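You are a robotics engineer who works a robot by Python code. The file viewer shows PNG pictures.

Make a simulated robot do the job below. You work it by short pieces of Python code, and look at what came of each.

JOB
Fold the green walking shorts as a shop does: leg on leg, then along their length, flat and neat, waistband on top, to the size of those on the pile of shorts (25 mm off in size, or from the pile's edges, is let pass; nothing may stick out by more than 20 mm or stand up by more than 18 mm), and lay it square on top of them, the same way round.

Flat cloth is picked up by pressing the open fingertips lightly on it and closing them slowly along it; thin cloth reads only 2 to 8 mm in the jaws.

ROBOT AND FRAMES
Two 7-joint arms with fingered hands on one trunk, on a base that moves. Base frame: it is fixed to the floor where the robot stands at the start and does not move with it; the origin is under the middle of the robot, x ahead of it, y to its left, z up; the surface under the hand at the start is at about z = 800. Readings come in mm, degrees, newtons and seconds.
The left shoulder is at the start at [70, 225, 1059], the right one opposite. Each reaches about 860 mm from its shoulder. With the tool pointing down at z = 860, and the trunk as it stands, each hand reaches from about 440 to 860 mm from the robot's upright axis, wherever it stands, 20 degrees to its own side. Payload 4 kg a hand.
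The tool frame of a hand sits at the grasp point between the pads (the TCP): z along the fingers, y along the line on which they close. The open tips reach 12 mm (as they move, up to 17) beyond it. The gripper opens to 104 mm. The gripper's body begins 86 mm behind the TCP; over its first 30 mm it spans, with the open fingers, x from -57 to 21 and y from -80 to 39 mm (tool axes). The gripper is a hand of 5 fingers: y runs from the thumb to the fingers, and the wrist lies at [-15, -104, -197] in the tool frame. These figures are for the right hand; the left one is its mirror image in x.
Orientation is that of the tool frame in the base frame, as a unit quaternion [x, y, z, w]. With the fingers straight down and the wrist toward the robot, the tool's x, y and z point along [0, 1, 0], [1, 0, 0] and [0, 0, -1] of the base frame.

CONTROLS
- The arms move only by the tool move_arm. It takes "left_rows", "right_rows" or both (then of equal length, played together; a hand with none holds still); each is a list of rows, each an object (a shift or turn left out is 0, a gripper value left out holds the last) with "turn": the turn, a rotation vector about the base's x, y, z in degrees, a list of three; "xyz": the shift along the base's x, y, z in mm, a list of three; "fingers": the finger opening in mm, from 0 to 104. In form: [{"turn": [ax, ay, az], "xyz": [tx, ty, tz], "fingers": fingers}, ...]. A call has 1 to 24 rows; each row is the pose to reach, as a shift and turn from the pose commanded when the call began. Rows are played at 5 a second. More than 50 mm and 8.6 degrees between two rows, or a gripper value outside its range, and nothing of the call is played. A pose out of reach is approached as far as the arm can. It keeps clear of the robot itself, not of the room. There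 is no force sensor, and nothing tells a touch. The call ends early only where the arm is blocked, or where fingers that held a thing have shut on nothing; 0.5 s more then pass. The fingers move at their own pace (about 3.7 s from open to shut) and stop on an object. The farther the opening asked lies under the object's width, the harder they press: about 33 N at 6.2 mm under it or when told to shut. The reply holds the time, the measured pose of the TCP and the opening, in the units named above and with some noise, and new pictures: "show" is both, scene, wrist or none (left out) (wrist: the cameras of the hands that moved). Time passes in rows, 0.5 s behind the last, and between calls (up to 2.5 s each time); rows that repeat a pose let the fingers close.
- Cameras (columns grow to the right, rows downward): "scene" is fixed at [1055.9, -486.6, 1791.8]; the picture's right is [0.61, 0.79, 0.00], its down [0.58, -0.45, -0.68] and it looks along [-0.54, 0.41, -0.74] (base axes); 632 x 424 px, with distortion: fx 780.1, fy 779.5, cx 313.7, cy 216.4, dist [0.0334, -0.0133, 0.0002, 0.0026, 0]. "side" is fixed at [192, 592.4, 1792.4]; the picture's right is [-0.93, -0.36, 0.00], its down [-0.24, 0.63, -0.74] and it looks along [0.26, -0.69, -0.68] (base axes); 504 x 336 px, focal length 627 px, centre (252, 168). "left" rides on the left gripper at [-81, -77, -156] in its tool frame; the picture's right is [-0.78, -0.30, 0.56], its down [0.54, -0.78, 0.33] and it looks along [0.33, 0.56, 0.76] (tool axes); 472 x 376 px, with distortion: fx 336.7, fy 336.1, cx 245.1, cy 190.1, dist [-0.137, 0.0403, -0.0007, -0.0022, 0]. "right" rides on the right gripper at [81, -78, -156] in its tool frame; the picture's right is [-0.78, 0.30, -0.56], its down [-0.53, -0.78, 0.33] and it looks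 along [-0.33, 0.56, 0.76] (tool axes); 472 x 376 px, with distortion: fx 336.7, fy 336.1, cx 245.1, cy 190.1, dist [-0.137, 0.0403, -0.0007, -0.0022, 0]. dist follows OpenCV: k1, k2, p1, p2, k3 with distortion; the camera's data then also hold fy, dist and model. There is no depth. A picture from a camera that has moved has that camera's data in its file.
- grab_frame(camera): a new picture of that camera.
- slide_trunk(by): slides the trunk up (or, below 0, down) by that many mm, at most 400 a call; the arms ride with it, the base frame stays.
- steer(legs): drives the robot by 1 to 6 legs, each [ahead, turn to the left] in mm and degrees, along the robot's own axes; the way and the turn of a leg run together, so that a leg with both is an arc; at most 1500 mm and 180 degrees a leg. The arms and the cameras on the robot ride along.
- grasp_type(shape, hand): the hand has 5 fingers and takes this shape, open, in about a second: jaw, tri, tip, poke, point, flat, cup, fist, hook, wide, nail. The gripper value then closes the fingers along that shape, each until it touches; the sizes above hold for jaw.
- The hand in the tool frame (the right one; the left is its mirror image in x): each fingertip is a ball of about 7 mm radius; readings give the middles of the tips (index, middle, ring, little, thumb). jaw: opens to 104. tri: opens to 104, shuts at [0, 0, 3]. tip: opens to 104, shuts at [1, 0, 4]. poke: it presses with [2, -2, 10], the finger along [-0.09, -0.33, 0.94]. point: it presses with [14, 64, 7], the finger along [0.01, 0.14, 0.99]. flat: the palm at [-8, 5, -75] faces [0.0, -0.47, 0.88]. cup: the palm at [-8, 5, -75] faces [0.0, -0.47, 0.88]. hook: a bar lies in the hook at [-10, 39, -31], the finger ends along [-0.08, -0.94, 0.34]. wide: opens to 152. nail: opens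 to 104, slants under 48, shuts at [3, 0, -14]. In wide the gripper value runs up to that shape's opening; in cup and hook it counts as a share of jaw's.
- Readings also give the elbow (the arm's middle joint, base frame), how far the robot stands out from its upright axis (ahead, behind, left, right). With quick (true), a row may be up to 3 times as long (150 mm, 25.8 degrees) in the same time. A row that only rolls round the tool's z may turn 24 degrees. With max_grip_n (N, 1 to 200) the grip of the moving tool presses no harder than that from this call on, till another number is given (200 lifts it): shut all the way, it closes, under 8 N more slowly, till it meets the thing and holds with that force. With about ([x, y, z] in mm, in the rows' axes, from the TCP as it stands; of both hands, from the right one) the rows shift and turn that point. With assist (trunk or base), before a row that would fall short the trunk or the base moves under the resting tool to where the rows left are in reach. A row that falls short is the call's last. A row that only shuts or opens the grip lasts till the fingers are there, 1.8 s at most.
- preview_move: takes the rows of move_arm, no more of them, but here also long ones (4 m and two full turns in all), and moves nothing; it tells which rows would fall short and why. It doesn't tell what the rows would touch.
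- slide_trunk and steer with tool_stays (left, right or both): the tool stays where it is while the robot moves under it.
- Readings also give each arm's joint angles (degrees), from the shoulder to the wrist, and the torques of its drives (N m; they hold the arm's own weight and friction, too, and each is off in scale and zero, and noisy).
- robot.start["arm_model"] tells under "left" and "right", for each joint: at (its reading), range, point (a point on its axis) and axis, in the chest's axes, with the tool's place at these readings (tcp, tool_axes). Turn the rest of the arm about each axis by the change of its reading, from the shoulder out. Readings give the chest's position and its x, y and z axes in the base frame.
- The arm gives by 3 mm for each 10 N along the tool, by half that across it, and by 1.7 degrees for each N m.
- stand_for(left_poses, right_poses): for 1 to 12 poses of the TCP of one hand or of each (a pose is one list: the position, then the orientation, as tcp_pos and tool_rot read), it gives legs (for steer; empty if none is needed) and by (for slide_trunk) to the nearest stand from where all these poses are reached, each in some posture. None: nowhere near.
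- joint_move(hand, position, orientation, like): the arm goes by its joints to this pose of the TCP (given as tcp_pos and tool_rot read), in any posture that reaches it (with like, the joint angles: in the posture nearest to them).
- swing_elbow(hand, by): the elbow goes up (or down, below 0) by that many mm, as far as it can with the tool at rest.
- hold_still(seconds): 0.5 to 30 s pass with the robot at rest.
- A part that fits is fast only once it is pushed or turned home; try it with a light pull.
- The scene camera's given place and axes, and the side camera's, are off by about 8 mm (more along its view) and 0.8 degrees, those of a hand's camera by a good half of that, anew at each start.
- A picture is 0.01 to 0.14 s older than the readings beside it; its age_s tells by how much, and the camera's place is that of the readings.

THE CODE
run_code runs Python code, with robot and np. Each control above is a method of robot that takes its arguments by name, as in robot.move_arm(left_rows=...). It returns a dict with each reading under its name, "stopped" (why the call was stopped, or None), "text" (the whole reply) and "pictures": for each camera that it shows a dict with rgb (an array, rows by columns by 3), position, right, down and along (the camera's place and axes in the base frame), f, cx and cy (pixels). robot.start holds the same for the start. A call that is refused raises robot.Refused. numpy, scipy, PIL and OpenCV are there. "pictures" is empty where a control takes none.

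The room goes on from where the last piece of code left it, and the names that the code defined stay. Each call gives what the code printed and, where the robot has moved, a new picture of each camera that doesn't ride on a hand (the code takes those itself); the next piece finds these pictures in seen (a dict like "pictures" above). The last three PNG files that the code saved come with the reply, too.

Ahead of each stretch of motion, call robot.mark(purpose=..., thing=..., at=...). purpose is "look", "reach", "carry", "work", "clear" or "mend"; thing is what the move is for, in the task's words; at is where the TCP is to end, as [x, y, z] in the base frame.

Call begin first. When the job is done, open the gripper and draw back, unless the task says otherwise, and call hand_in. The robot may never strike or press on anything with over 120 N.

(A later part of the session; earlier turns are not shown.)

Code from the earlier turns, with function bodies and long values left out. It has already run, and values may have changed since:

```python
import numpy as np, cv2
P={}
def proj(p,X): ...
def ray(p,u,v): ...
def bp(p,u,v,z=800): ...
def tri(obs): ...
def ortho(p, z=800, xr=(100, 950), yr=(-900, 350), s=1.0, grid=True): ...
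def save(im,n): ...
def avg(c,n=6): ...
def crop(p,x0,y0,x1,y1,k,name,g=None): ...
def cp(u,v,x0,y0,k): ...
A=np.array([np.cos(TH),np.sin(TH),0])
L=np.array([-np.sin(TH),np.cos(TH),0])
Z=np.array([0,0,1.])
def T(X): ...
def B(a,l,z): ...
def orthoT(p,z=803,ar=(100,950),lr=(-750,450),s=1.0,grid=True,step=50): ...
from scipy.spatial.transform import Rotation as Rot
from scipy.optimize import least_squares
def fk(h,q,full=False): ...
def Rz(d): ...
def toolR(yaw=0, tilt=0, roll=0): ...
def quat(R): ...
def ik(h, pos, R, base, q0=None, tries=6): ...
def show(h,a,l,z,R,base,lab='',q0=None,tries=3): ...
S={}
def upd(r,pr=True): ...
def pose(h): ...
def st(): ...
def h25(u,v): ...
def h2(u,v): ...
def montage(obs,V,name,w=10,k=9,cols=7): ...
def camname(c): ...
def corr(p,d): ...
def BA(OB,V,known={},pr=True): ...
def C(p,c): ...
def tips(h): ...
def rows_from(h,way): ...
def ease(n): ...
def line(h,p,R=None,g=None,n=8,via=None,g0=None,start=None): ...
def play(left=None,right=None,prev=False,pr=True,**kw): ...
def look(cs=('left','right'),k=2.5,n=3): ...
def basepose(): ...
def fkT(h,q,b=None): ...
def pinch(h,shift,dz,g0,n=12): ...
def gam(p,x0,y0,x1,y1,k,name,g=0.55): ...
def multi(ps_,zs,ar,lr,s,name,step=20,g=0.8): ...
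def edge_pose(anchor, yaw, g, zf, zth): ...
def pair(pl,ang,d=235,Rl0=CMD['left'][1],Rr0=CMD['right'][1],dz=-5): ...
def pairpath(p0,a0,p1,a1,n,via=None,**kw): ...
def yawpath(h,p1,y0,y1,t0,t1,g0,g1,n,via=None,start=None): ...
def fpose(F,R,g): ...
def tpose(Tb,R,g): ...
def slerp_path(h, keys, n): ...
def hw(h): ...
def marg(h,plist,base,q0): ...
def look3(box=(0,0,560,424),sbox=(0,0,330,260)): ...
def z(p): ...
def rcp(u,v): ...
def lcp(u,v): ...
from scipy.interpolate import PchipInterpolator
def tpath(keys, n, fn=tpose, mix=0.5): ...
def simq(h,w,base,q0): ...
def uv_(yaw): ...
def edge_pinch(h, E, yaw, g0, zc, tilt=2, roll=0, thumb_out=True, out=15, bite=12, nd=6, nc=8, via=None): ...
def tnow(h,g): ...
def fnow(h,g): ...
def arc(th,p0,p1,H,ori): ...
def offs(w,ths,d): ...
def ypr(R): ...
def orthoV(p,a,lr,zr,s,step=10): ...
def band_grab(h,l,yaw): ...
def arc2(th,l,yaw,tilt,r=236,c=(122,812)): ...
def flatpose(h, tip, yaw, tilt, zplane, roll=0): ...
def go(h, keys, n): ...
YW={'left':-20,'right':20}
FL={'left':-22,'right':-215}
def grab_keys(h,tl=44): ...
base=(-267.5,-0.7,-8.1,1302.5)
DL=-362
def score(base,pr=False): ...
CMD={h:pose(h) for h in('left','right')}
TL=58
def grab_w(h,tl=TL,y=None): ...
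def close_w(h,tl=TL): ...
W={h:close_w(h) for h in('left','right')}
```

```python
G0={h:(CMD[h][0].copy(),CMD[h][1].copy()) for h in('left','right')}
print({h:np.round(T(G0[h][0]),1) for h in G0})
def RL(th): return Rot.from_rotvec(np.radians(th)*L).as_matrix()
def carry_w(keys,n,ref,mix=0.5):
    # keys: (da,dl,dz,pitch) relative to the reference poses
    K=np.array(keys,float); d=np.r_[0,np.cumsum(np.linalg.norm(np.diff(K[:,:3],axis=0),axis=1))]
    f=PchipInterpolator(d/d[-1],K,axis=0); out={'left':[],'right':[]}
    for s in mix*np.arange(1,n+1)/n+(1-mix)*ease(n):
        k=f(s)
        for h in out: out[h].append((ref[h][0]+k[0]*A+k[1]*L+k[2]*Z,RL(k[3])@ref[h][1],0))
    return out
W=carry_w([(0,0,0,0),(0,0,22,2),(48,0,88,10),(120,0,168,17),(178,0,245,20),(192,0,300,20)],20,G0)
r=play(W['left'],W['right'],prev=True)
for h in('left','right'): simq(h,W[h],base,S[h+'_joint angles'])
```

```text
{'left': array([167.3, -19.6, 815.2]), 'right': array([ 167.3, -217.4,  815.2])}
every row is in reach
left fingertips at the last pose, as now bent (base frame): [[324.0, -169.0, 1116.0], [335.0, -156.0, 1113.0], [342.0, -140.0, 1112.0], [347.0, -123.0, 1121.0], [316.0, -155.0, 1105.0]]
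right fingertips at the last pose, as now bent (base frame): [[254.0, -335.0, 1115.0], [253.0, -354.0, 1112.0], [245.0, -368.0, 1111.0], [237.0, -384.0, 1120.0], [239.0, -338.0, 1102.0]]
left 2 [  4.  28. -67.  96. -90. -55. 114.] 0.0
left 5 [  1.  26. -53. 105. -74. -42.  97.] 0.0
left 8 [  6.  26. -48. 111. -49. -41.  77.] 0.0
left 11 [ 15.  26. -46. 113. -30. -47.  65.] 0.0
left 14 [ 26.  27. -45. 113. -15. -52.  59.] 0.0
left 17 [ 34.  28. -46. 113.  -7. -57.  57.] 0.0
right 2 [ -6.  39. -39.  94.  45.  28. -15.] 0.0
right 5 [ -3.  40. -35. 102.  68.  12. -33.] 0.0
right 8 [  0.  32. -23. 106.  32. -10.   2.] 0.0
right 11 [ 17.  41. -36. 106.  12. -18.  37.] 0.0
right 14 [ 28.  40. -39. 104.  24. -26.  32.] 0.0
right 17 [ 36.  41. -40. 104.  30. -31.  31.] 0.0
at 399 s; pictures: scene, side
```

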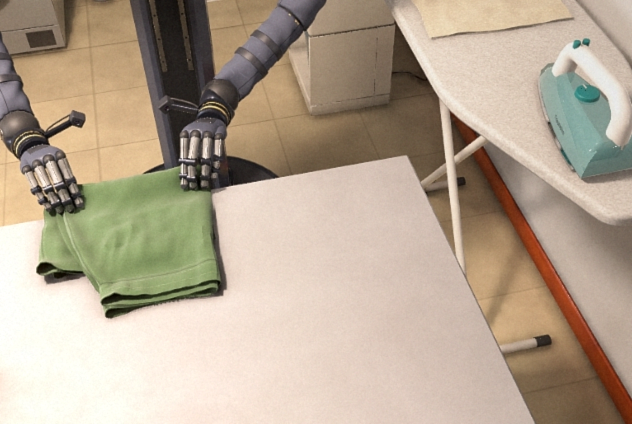

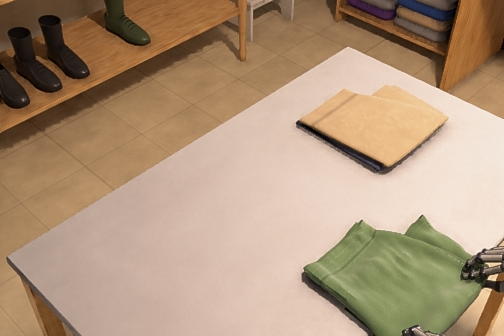

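```python
robot.mark(purpose='carry',thing='the folded green shorts, onto the pile of shorts',at=B(485,-580,843).tolist())
WL=W
play(WL['left'][:9],WL['right'][:9])
for h in('left','right'): print(h,[np.round(T(t),1).tolist() for t in tips(h)])
look(('left','right','scene'),k=2.2,n=2)
```

```text
t 401.7 stopped None chest [-2.6780e+02 -9.0000e-01  1.3022e+03] hd -8.1
  left [253.8 -19.7 946.7] y [ 0.69 -0.18  0.7 ] z [ 0.64 -0.29 -0.71] gap 0.0 q [ -0.  20. -39. 111. -47. -35.  68.] tq [7.38, -0.63, 3.32, 6.98, -0.75, 0.68, 0.06] elb [-137.  309.  988.]
  right [ 254.  -216.8  946.2] y [0.69 0.18 0.7 ] z [ 0.64  0.29 -0.71] gap 0.0 q [  1.  34. -26. 106.  20.  -9.  16.] tq [8.18, 5.12, 4.06, 6.4, -0.14, 1.4, -0.04] elb [-231. -414. 1026.]
left [[258.8, -28.5, 946.6], [263.7, -10.5, 945.8], [264.1, 4.8, 943.8], [261.5, 22.8, 952.3], [247.4, -18.8, 936.9]]
right [[260.3, -212.0, 946.3], [262.9, -222.6, 943.9], [262.7, -242.0, 943.9], [261.0, -259.9, 951.3], [248.0, -216.6, 933.9]]
at 406 s; pictures: scene, side, a.png, b.png, c.png
```

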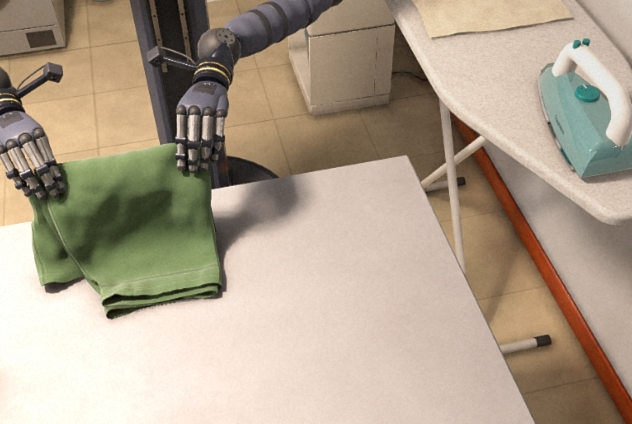

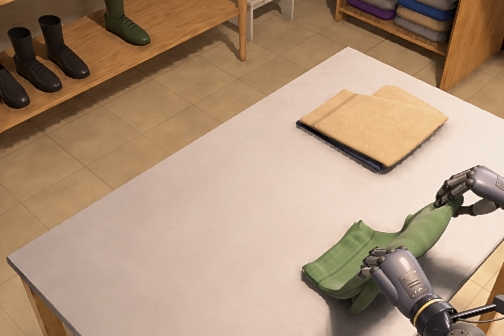

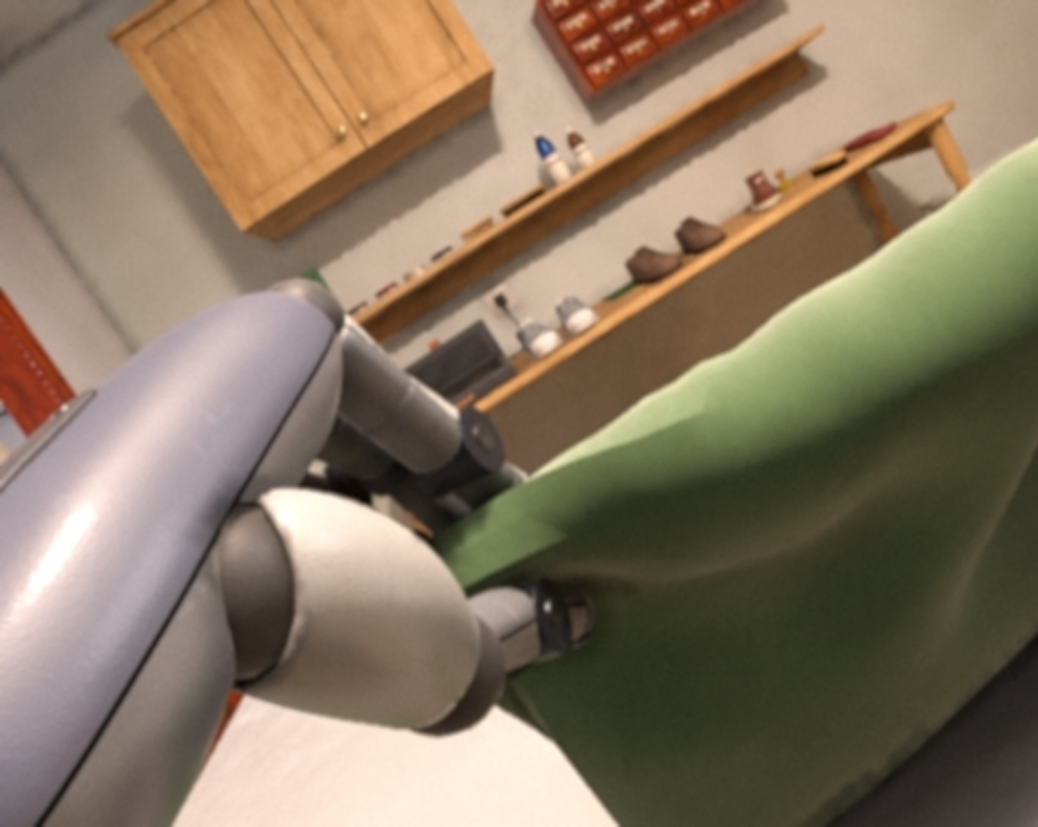

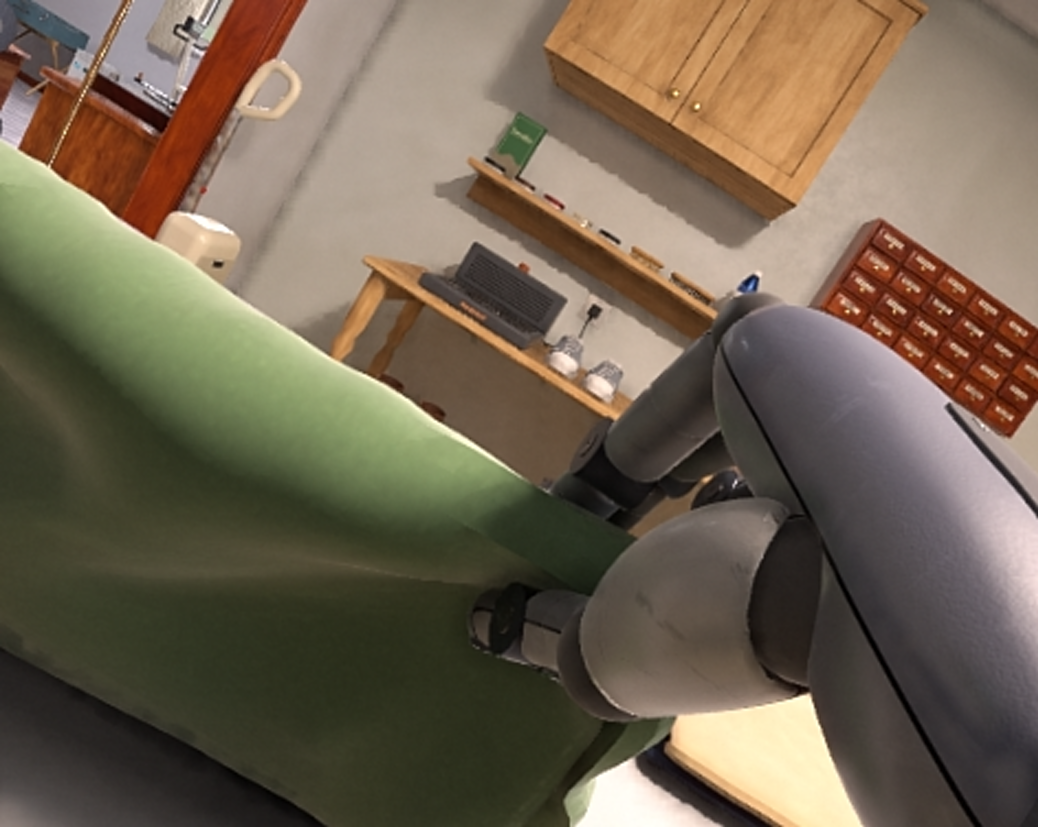

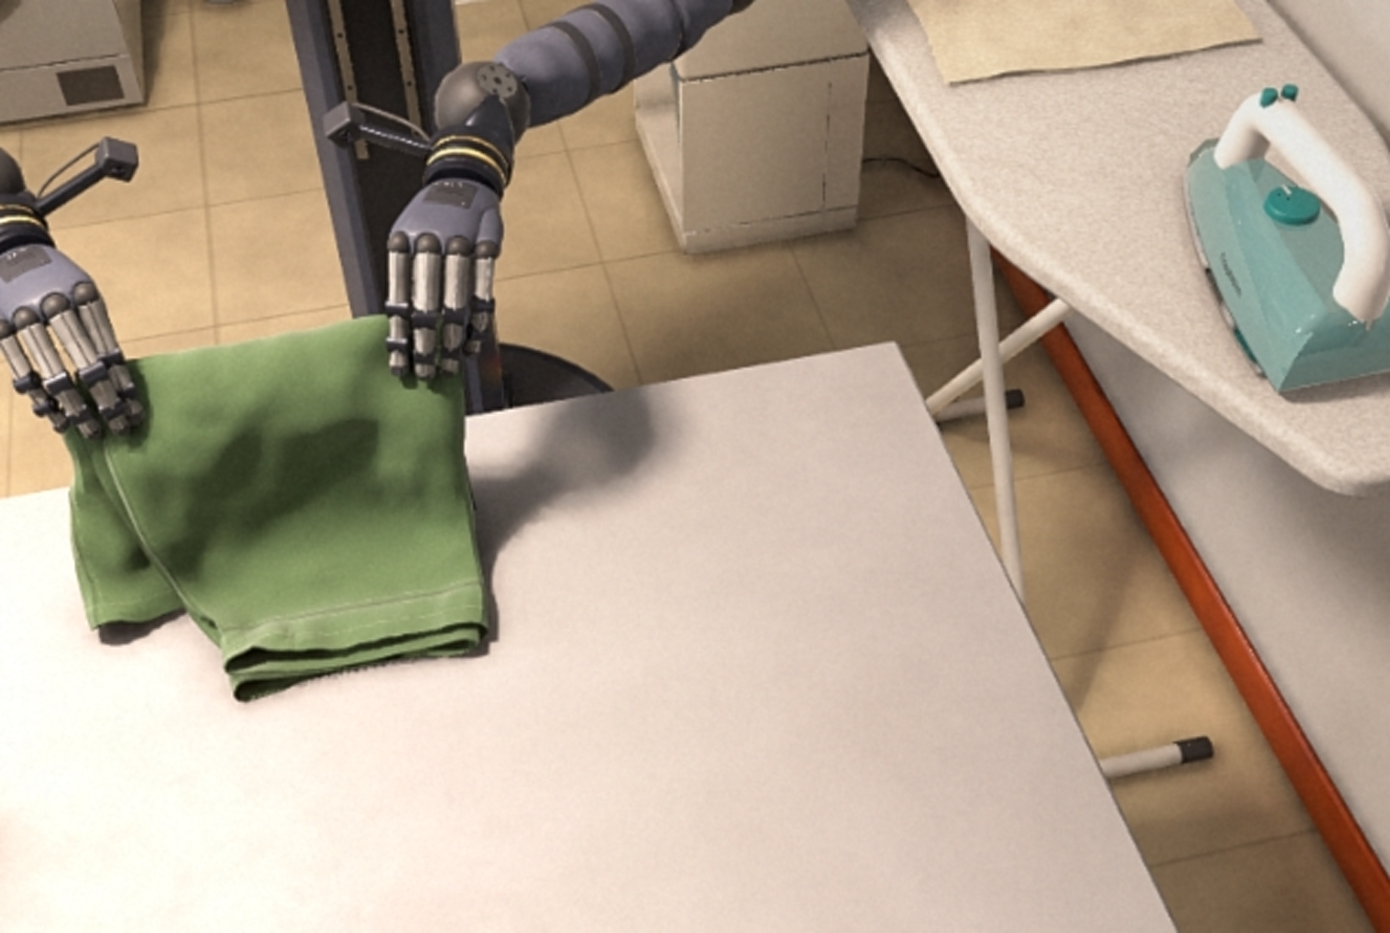

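```python
play(WL['left'][9:],WL['right'][9:])
for h in('left','right'): print(h,[np.round(T(t),1).tolist() for t in tips(h)])
look(('left','side','scene'),k=2.2,n=2)
```

```text
t 412.5 stopped None chest [-2.6670e+02 -1.1000e+00  1.3024e+03] hd -8.1
  left [ 359.9  -20.1 1115. ] y [ 0.76 -0.18  0.63] z [ 0.57 -0.29 -0.77] gap 0.0 q [ 34.  24. -40. 114.  -3. -59.  48.] tq [14.77, 0.89, 5.75, 5.47, -0.8, 1.02, 0.03] elb [  32.  307. 1055.]
  right [ 360.  -216.9 1114.3] y [0.75 0.18 0.63] z [ 0.57  0.29 -0.77] gap 0.0 q [ 35.  35. -32. 105.  36. -38.  20.] tq [14.49, 4.35, 5.79, 5.08, -0.35, 1.32, 0.03] elb [ -86. -437. 1086.]
left [[364.8, -28.9, 1114.3], [369.6, -10.9, 1113.1], [369.9, 4.4, 1111.1], [368.2, 22.4, 1119.9], [352.6, -19.1, 1105.9]]
right [[360.3, -203.3, 1114.4], [368.6, -222.7, 1111.1], [368.5, -242.1, 1111.1], [367.5, -260.0, 1118.6], [350.6, -215.3, 1100.9]]
at 415 s; pictures: scene, side, a.png, b.png, c.png
```

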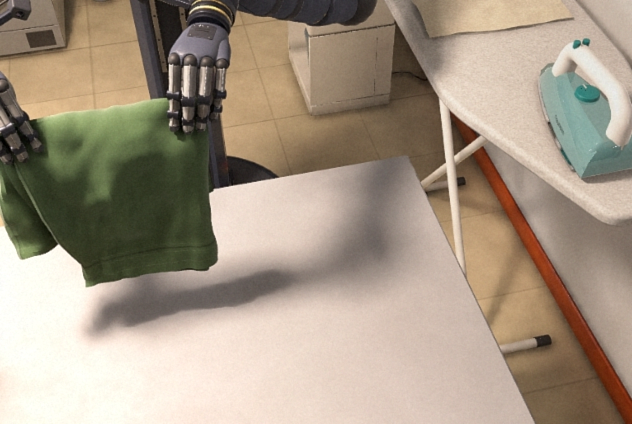

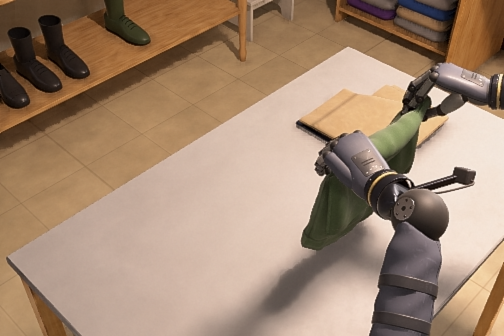

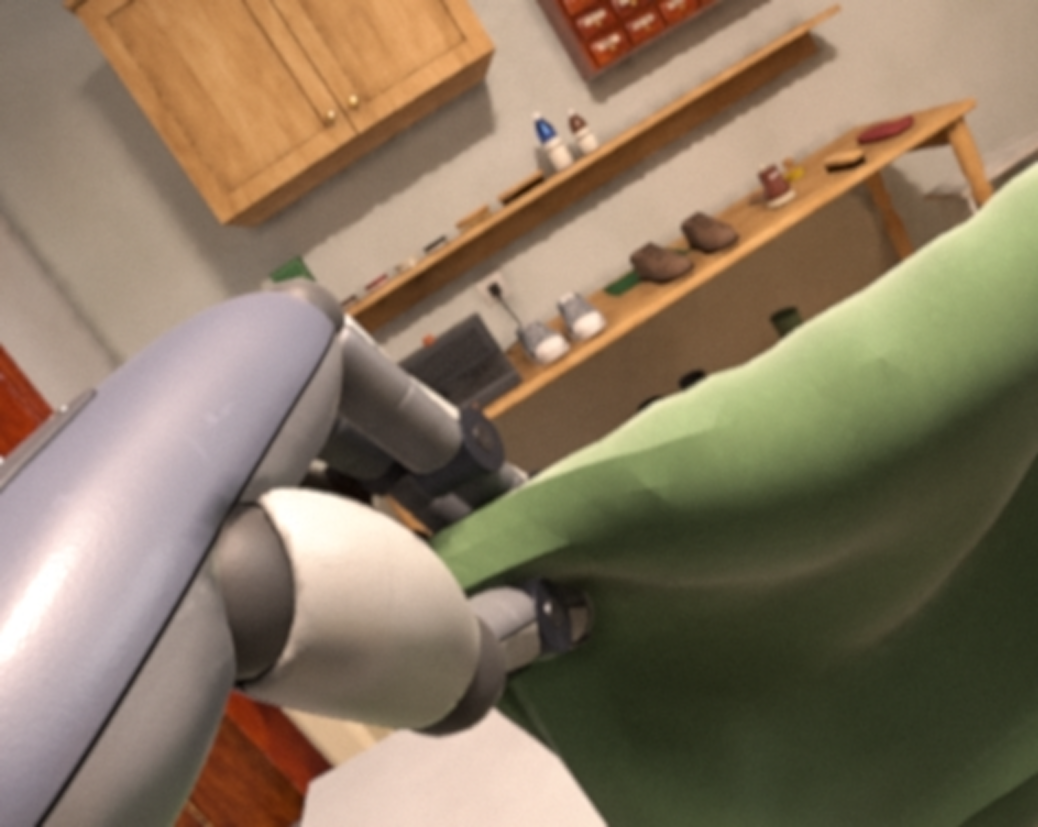

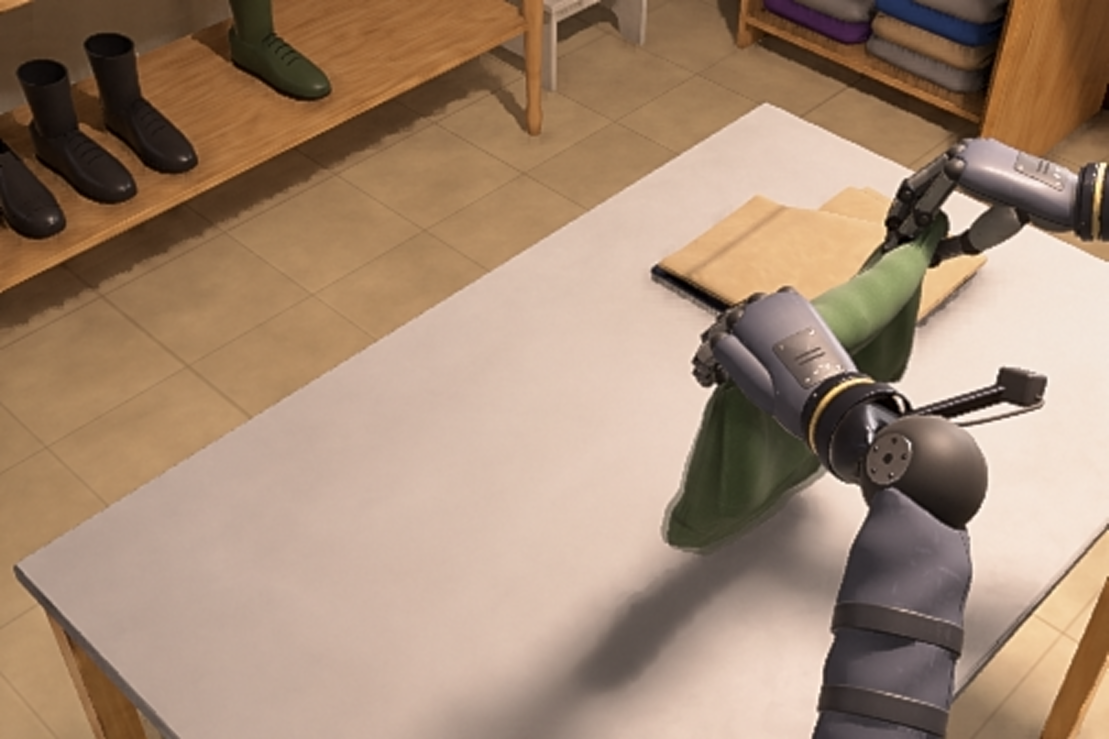

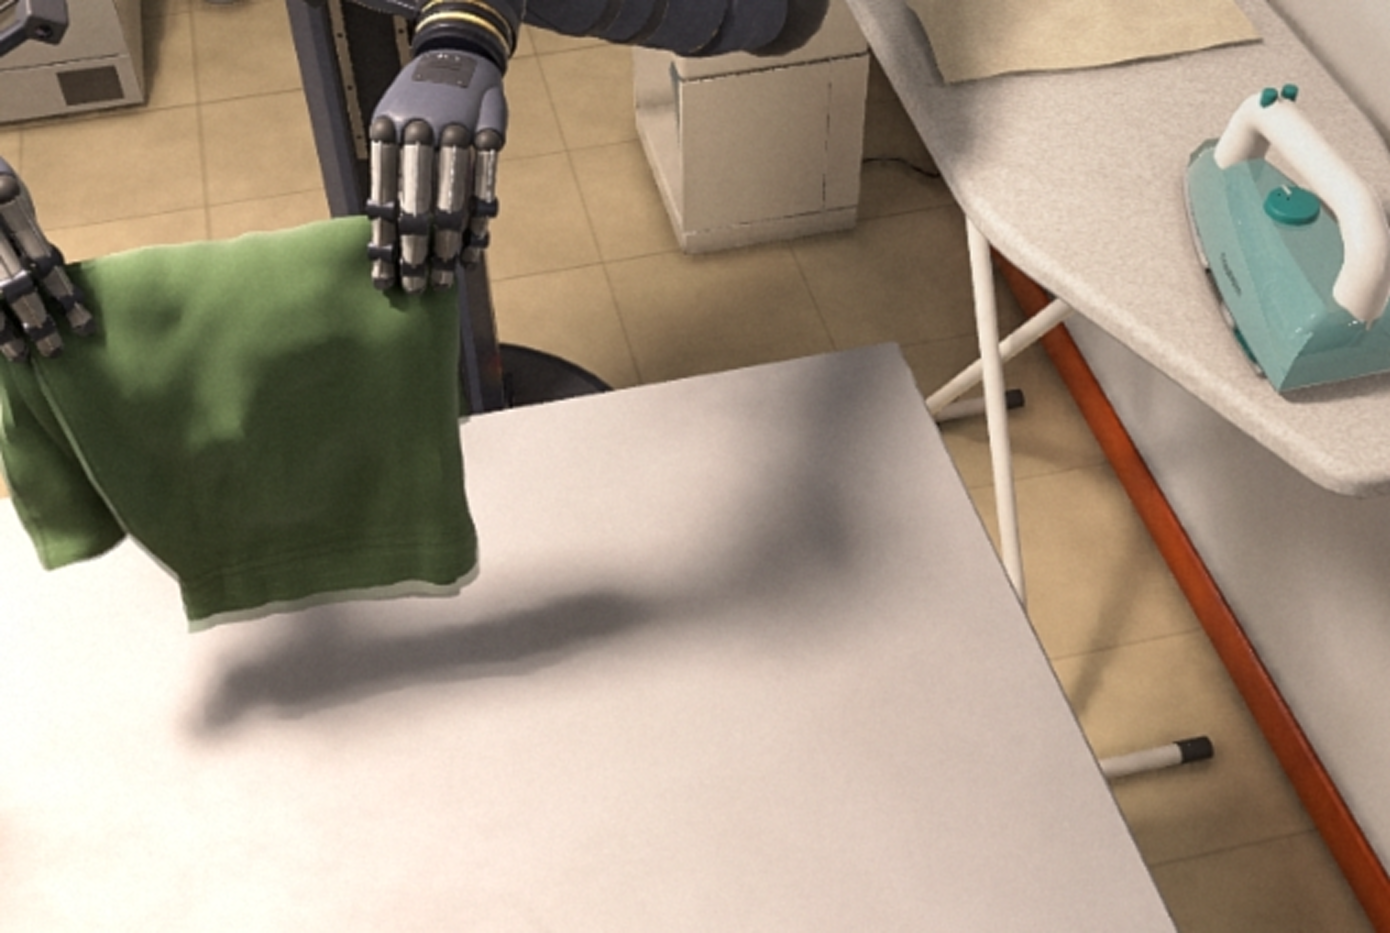

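```python
look(('right','side','scene'),k=2.2,n=3)
sc=C(P['scene'],'scene'); sd=C(P['side'],'side')
X,e=tri([(sc,476/2.2,575/2.2),(sd,666/2.2,540/2.2)]); print('band left corner',np.round(T(X)),e)
print([np.round(T(bp(sc,190/2.2,625/2.2,z))).tolist() for z in (860,870,880)])
def sim_legs(legs,b=(-266.7,-1.1,-8.1),pr=True):
    x,y,t=b; t=np.radians(t); tr=[]
    for d,ang in legs:
        for i in range(50):
            x+=d/50*np.cos(t+np.radians(ang)/100); y+=d/50*np.sin(t+np.radians(ang)/100); t+=np.radians(ang)/50; tr.append((x,y,t))
    return np.array(tr)
def res(v,tgt=(-10,-420,-12)):
    legs=[[90,v[0]],[v[1],0],[90,v[2]]]; e=sim_legs(legs)[-1]; return [e[0]-tgt[0],e[1]-tgt[1],np.degrees(e[2])-tgt[2]]
o=least_squares(res,[-55,330,50]); v=o.x; legs=[[90,round(v[0],1)],[round(v[1]),0],[90,round(v[2],1)]]; print(legs)
tr=sim_legs(legs)
rel=Rz(8.1)[:2,:2]@np.array([370+266.7,-290+1.1])
for x,y,t in tr[::15]: print(np.round([x,y,np.degrees(t)]),np.round(np.array([x,y])+Rz(np.degrees(t))[:2,:2]@rel))
```

```text
band left corner [413.  -5. 885.] [0.32738719146330464, 0.3273871914632225]
[[387.0, -201.0, 860.0], [396.0, -199.0, 870.0], [404.0, -197.0, 880.0]]
[[90, np.float64(-60.2)], [334, 0], [90, np.float64(56.3)]]
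[-265.   -1.   -9.] [ 366. -304.]
[-239.  -10.  -27.] [ 266. -493.]
[-218.  -26.  -45.] [ 113. -642.]
[-202.  -48.  -63.] [ -78. -736.]
[-172. -123.  -68.] [-106. -819.]
[-135. -216.  -68.] [ -69. -912.]
[ -98. -309.  -68.] [  -32. -1005.]
[ -71. -374.  -62.] [   76. -1058.]
[ -55. -396.  -45.] [  284. -1007.]
[ -33. -412.  -28.] [ 469. -898.]
at 415 s; pictures: a.png, b.png, c.png
```

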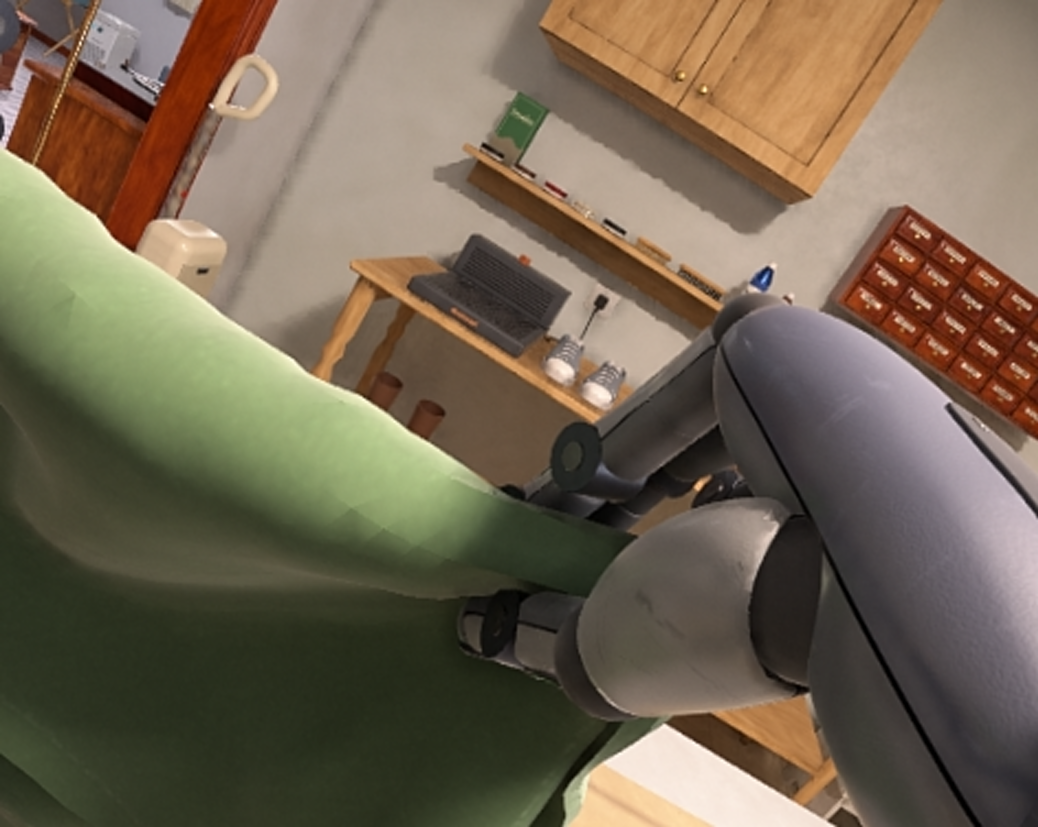

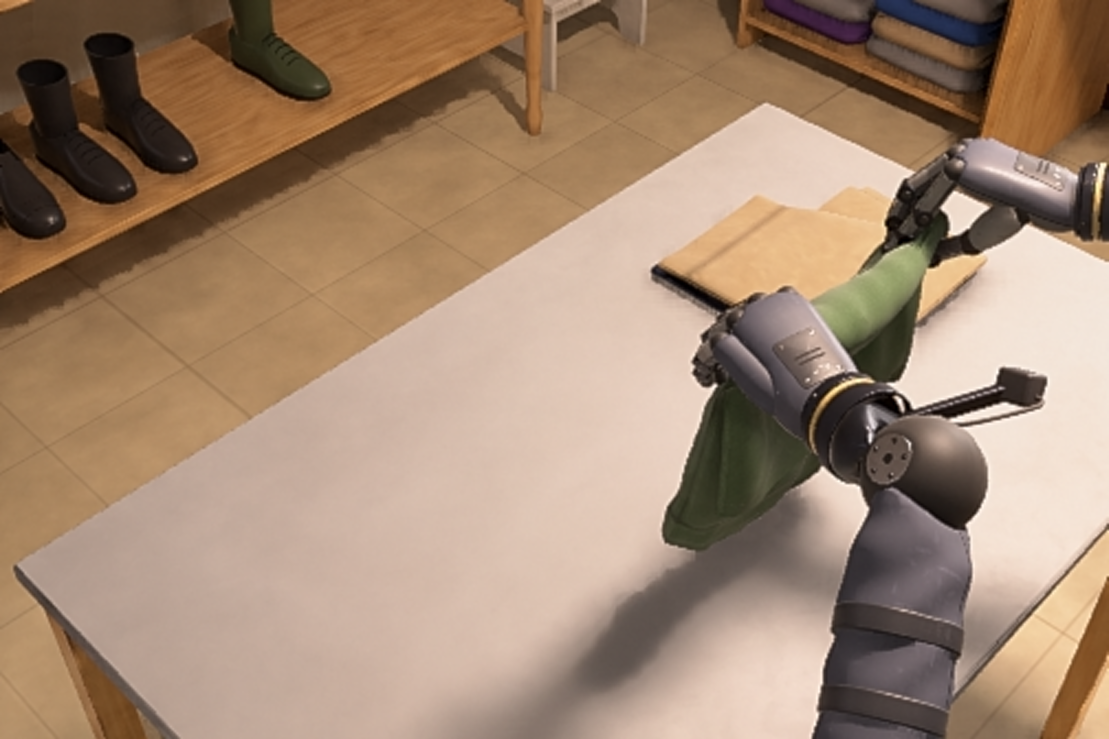

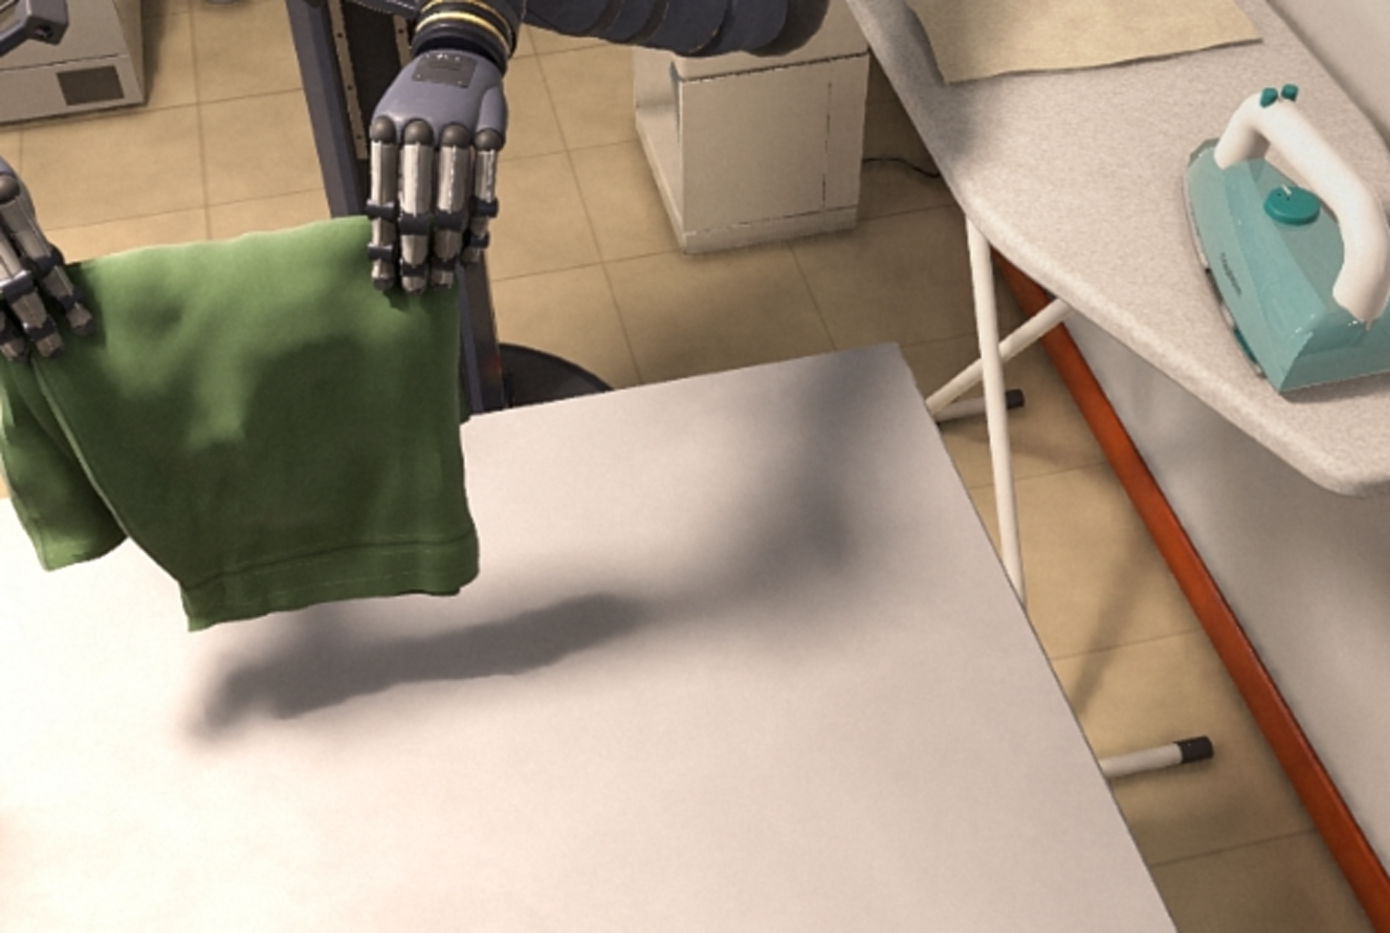

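```python
for h in('left','right'):
    q=S[h+'_joint angles']; p,R=CMD[h]
    for hd in(-18,-28,-38,-47):
        q,e,m,el=ik(h,p,R,(-267,-1,hd,1302.4),q,1); print(h,hd,np.round(q),round(e,1),round(m),np.round(el))
    d=400*(np.cos(np.radians(47))*A-np.sin(np.radians(47))*L)
    for hd in(-36,-24):
        q,e,m,el=ik(h,p+d,R,(6,-294,hd,1302.4),q,1); print(h,'after',hd,np.round(q),round(e,1),round(m),np.round(el))
    for a,z in((705,1100),(660,1040),(560,940),(485,843),(430,870)):
        q,e,m,el=ik(h,B(a,T(p)[1]+DL,z),R,(6,-294,-24,1302.4),q,1); print(h,a,z,np.round(q),round(e,1),round(m),np.round(el))
```

```text
left -18 [ 25.  34. -30. 123.  -4. -62.  51.] 0.0 21 [  50.  316. 1055.]
left -28 [ 11.  41. -14. 130.  -3. -63.  53.] 0.0 14 [  57.  321. 1057.]
left -38 [ -8.  41.   8. 137.  -2. -62.  51.] 0.0 7 [  49.  316. 1055.]
left -47 [-17.  24.  30. 141.   6. -60.  32.] 0.0 3 [   3.  251. 1013.]
left after -36 [ -4.  35.   6. 136.  -1. -62.  44.] 0.0 8 [ 308.    0. 1032.]
left after -24 [ 14.  32. -15. 127.  -3. -63.  44.] 0.0 17 [3.100e+02 1.000e+00 1.032e+03]
left 705 1100 [ 30.  28. -29. 107.  -7. -57.  51.] 0.0 37 [ 372.  -50. 1056.]
left 660 1040 [ 21.  29. -33. 110. -18. -55.  60.] 0.0 34 [ 334.  -29. 1034.]
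left 560 940 [  5.  28. -41. 112. -43. -53.  77.] 0.0 32 [ 257.   -4. 1007.]
left 485 843 [ -4.  24. -47. 102. -66. -51.  97.] 0.0 42 [203.  -4. 995.]
left 430 870 [ -9.  24. -51. 111. -69. -58.  93.] 0.0 33 [178.   9. 997.]
right -18 [ 51.  30. -53.  95.  36. -31.  28.] 0.0 49 [ -92. -452. 1127.]
right -28 [ 61.  19. -66.  85.  41. -25.  28.] 0.0 42 [-103. -443. 1156.]
right -38 [ 69.   6. -77.  72.  52. -18.  23.] 0.0 29 [-115. -424. 1190.]
right -47 [ 72.  -8. -81.  60.  76. -14.  -1.] 0.0 15 [-127. -389. 1205.]
right after -36 [ 67.   8. -74.  75.  49. -20.  24.] 0.0 31 [ 160. -720. 1180.]
right after -24 [ 57.  23. -61.  89.  38. -28.  28.] 0.0 46 [ 175. -740. 1143.]
right 705 1100 [ 64.  17. -62.  61.  82. -20. -17.] 0.0 40 [ 213. -721. 1172.]
right 660 1040 [ 53.  22. -58.  71.  74. -17. -15.] 0.0 45 [ 169. -730. 1124.]
right 560 940 [ 41.  34. -66.  84.  52.  -3.   6.] 0.0 57 [  85. -761. 1094.]
right 485 843 [ 27.  36. -64.  81.  32.   9.  18.] 0.0 59 [  28. -746. 1060.]
right 430 870 [ 17.  43. -55.  96.  33.   4.  14.] 0.0 48 [ -33. -757. 1065.]
at 415 s; pictures: none, as the robot has not moved
```

```python
ok=True
for h in('left','right'):
    q=S[h+'_joint angles']; p,R=CMD[h]
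    q,e,m,el=ik(h,p,R,(-267,-1,-32,1302.4),q,2)
    for a,z in((705,1100),(660,1040),(560,940),(485,843),(430,870)):
        q,e,m,el=ik(h,B(a,T(p)[1]+DL,z),R,(15,-345,-32,1302.4),q,1); print(h,a,z,np.round(q),round(e,1),round(m),np.round(el)); ok&=(e<1 and m>12)
print(ok)
if ok:
    r=robot.steer(legs=[[0,-24]],tool_stays='both'); upd(r); print(r['stopped'])
    for h in('left','right'): print(h,[np.round(T(t),1).tolist() for t in tips(h)])
```

```text
left 705 1100 [ 12.  40. -10. 119.  -1. -56.  50.] 0.0 25 [ 366.  -53. 1056.]
left 660 1040 [  2.  39. -14. 122. -15. -52.  61.] 0.0 22 [ 325.  -30. 1045.]
left 560 940 [-14.  37. -25. 122. -46. -51.  84.] 0.0 22 [ 256.   -4. 1037.]
left 485 843 [-16.  35. -41. 110. -70. -56. 107.] 0.0 34 [ 234.   -6. 1032.]
left 430 870 [-19.  37. -47. 118. -72. -65. 104.] 0.0 26 [ 226.    7. 1040.]
right 705 1100 [ 69.   4. -72.  56.  78. -15.  -9.] 0.0 27 [ 216. -740. 1188.]
right 660 1040 [ 60.  10. -72.  67.  61. -12.   4.] 0.0 33 [ 177. -759. 1144.]
right 560 940 [ 39.  20. -65.  81.  44.  -9.   6.] 0.0 43 [  80. -764. 1064.]
right 485 843 [ 29.  25. -68.  80.  32.   4.  13.] 0.0 48 [  22. -758. 1037.]
right 430 870 [ 19.  32. -60.  95.  37.  -2.   3.] 0.0 49 [ -42. -764. 1033.]
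True
t 419.3 stopped None chest [-2.6670e+02 -9.0000e-01  1.3027e+03] hd -32.3
  left [ 359.9  -21.2 1115. ] y [ 0.76 -0.18  0.63] z [ 0.57 -0.29 -0.77] gap 0.0 q [  5.  51. -12. 133.  -4. -64.  64.] tq [9.29, 8.06, 6.26, 4.12, -1.02, 0.79, 0.01] elb [  79.  346. 1094.]
  right [ 359.  -218.4 1114.3] y [0.76 0.18 0.63] z [ 0.57  0.29 -0.77] gap 0.0 q [ 52.   7. -51.  80.  47. -33.   5.] tq [17.51, -2.15, 5.57, 5.2, -0.04, 1.43, 0.01] elb [-115. -393. 1112.]
None
left [[364.9, -30.0, 1114.4], [369.6, -12.0, 1113.1], [369.9, 3.3, 1111.0], [368.2, 21.3, 1119.8], [352.6, -20.2, 1105.9]]
right [[364.1, -210.0, 1114.3], [368.2, -224.7, 1111.2], [367.3, -243.7, 1111.1], [366.2, -261.6, 1118.6], [351.3, -217.5, 1101.8]]
at 420 s; pictures: scene, side
```

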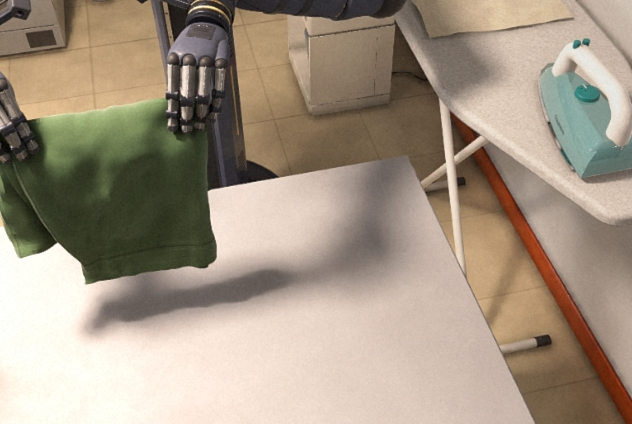

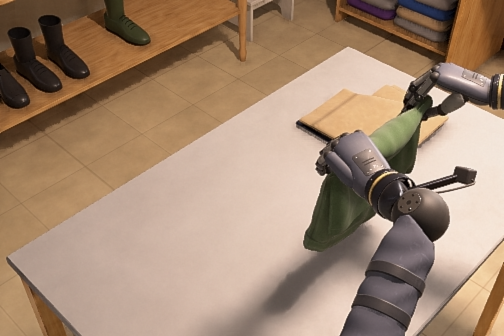

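```python
b0=(-266.7,-0.9,-32.3)
def res(v,tgt=(15,-345,-32.3)):
    legs=[[80,v[0]],[v[1],0],[80,v[2]]]; e=sim_legs(legs,b0)[-1]; return [e[0]-tgt[0],e[1]-tgt[1],np.degrees(e[2])-tgt[2]]
v=least_squares(res,[-22,280,22]).x; legs=[[80,float(round(v[0],1))],[float(round(v[1])),0],[80,float(round(v[2],1))]]; print(legs)
r=robot.steer(legs=legs); upd(r); print(r['stopped'])
CMD={h:pose(h) for h in('left','right')}
for h in('left','right'): print(h,[np.round(T(t),1).tolist() for t in tips(h)])
look(('left','right','side'),k=2.2,n=3)
```

```text
[[80, -22.4], [288.0, 0], [80, 22.4]]
t 424.3 stopped None chest [  17.7 -345.8 1302.7] hd -32.1
  left [ 644.1 -364.1 1113.9] y [ 0.76 -0.18  0.63] z [ 0.57 -0.29 -0.77] gap 0.0 q [  5.  51. -12. 133.  -4. -64.  63.] tq [9.18, 8.31, 6.41, 4.43, -0.96, 0.79, 0.04] elb [ 361.    2. 1093.]
  right [ 644.2 -561.5 1113.3] y [0.76 0.18 0.63] z [ 0.57  0.29 -0.77] gap 0.0 q [ 52.   7. -51.  80.  46. -33.   5.] tq [18.36, -3.01, 5.15, 5.19, 0.01, 1.48, 0.02] elb [ 171. -738. 1112.]
None
left [[649.1, -372.9, 1113.3], [653.8, -354.9, 1112.0], [654.0, -339.6, 1109.9], [652.2, -321.6, 1118.6], [636.8, -363.2, 1104.8]]
right [[644.4, -548.8, 1113.1], [653.4, -567.8, 1110.2], [652.6, -586.8, 1110.1], [651.5, -604.7, 1117.6], [636.0, -561.1, 1100.6]]
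at 426 s; pictures: scene, side, a.png, b.png, c.png
```

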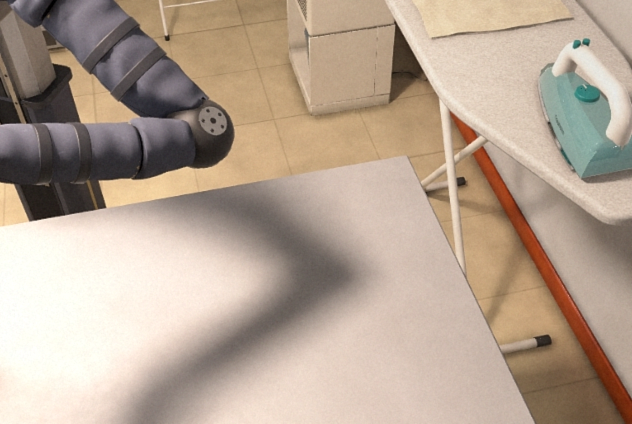

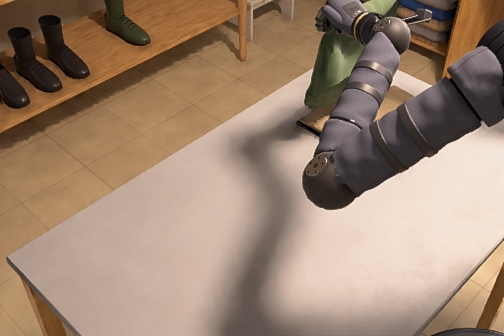

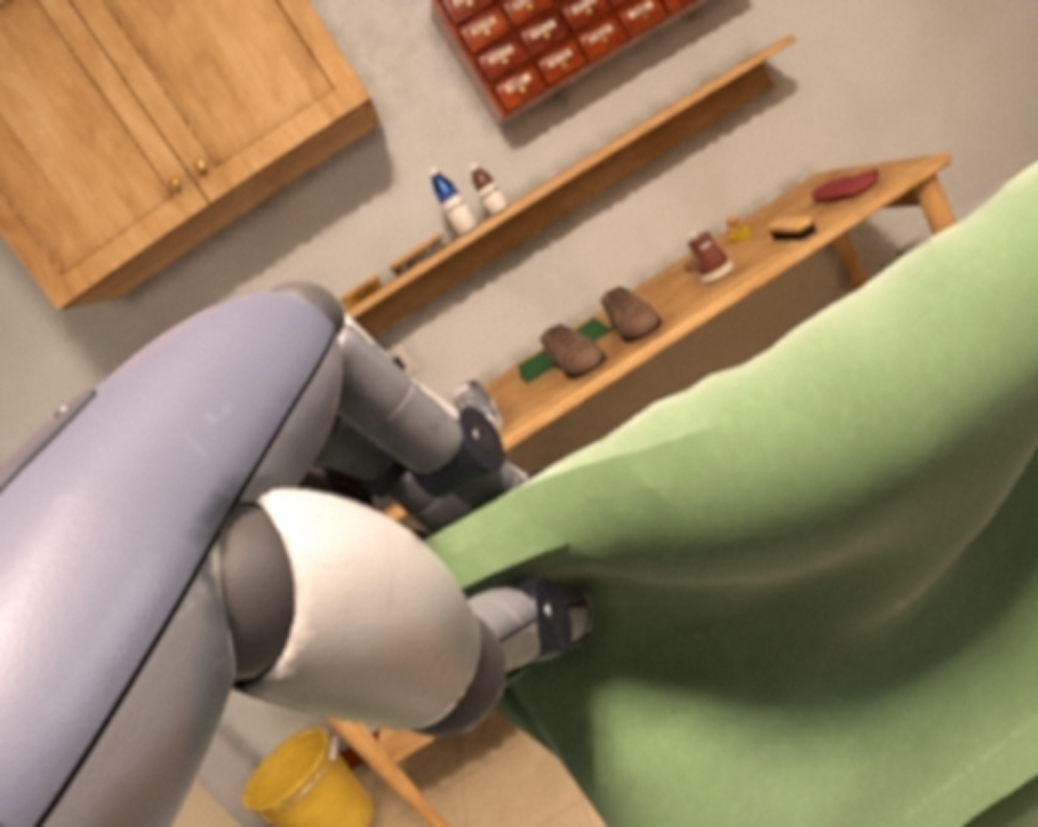

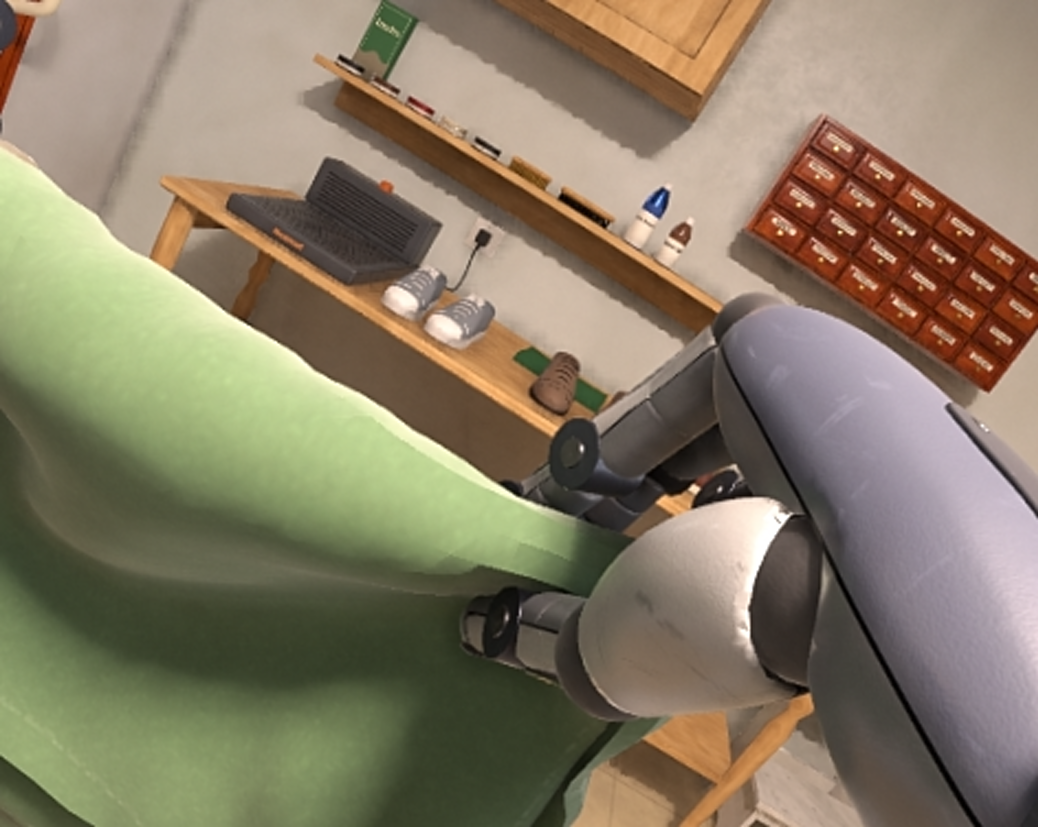

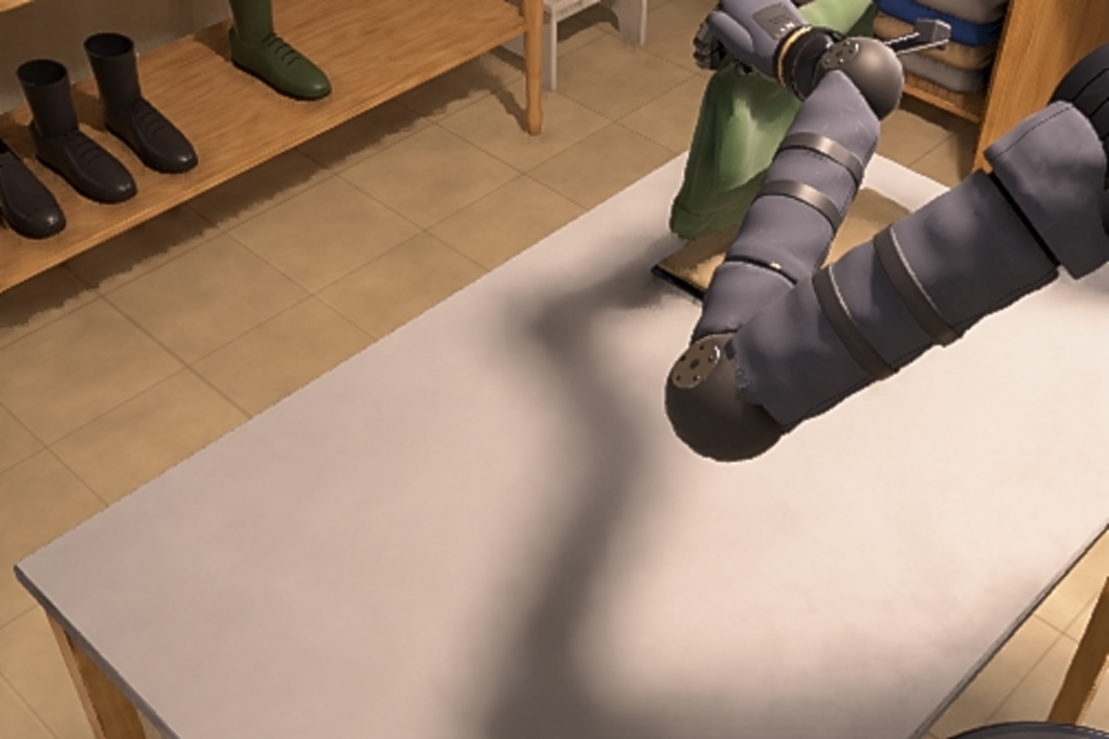

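```python
sd=C(P['side'],'side')
k=6; x0,y0,x1,y1=280,0,420,150
im=cv2.resize(P['side']['rgb'][y0:y1,x0:x1],None,fx=k,fy=k,interpolation=cv2.INTER_CUBIC); im=(255*(im/255.)**0.65).astype(np.uint8).copy()
def dot(im,p,X,x0,y0,k,col=(255,0,0),r=3):
    u,v=proj(p,X); cv2.circle(im,(int((u-x0+.5)*k),int((v-y0+.5)*k)),r,col,-1)
for t in tips('left'): dot(im,sd,t,x0,y0,k)
dot(im,sd,B(719,-356,826),x0,y0,k,(0,0,255)); dot(im,sd,B(413+284.2,-5-344,884),x0,y0,k,(255,0,255))
save(im,'a.png')
REF={h:(B(0,T(G0[h][0])[1]+DL,0),G0[h][1]) for h in G0}
p0=T(CMD['left'][0]); dl0=p0[1]-T(REF['left'][0])[1]
W1=carry_w([(p0[0],dl0,p0[2],20),(700,4,1108,20),(730,0,1090,20),(722,0,1066,20),(685,0,1030,20),(635,0,984,20),(595,0,943,20),(555,0,895,19),(522,0,863,18),(494,0,853,17)],24,REF,0.6)
print([np.round(T(w[0])[[0,2]]).tolist() for w in W1['left']])
r=play(W1['left'],W1['right'],prev=True)
```

```text
[[659.0, 1113.0], [674.0, 1112.0], [690.0, 1110.0], [706.0, 1107.0], [724.0, 1098.0], [729.0, 1085.0], [722.0, 1066.0], [711.0, 1052.0], [695.0, 1039.0], [680.0, 1025.0], [665.0, 1012.0], [650.0, 999.0], [636.0, 985.0], [622.0, 971.0], [608.0, 957.0], [594.0, 942.0], [582.0, 928.0], [570.0, 913.0], [559.0, 899.0], [547.0, 886.0], [535.0, 873.0], [523.0, 863.0], [509.0, 857.0], [494.0, 853.0]]
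every row is in reach
left fingertips at the last pose, as now bent (base frame): [[305.0, -554.0, 854.0], [317.0, -540.0, 851.0], [324.0, -525.0, 851.0], [328.0, -508.0, 860.0], [299.0, -540.0, 843.0]]
right fingertips at the last pose, as now bent (base frame): [[233.0, -715.0, 854.0], [234.0, -736.0, 851.0], [225.0, -754.0, 851.0], [217.0, -770.0, 859.0], [220.0, -723.0, 840.0]]
at 426 s; pictures: scene, side, a.png
```

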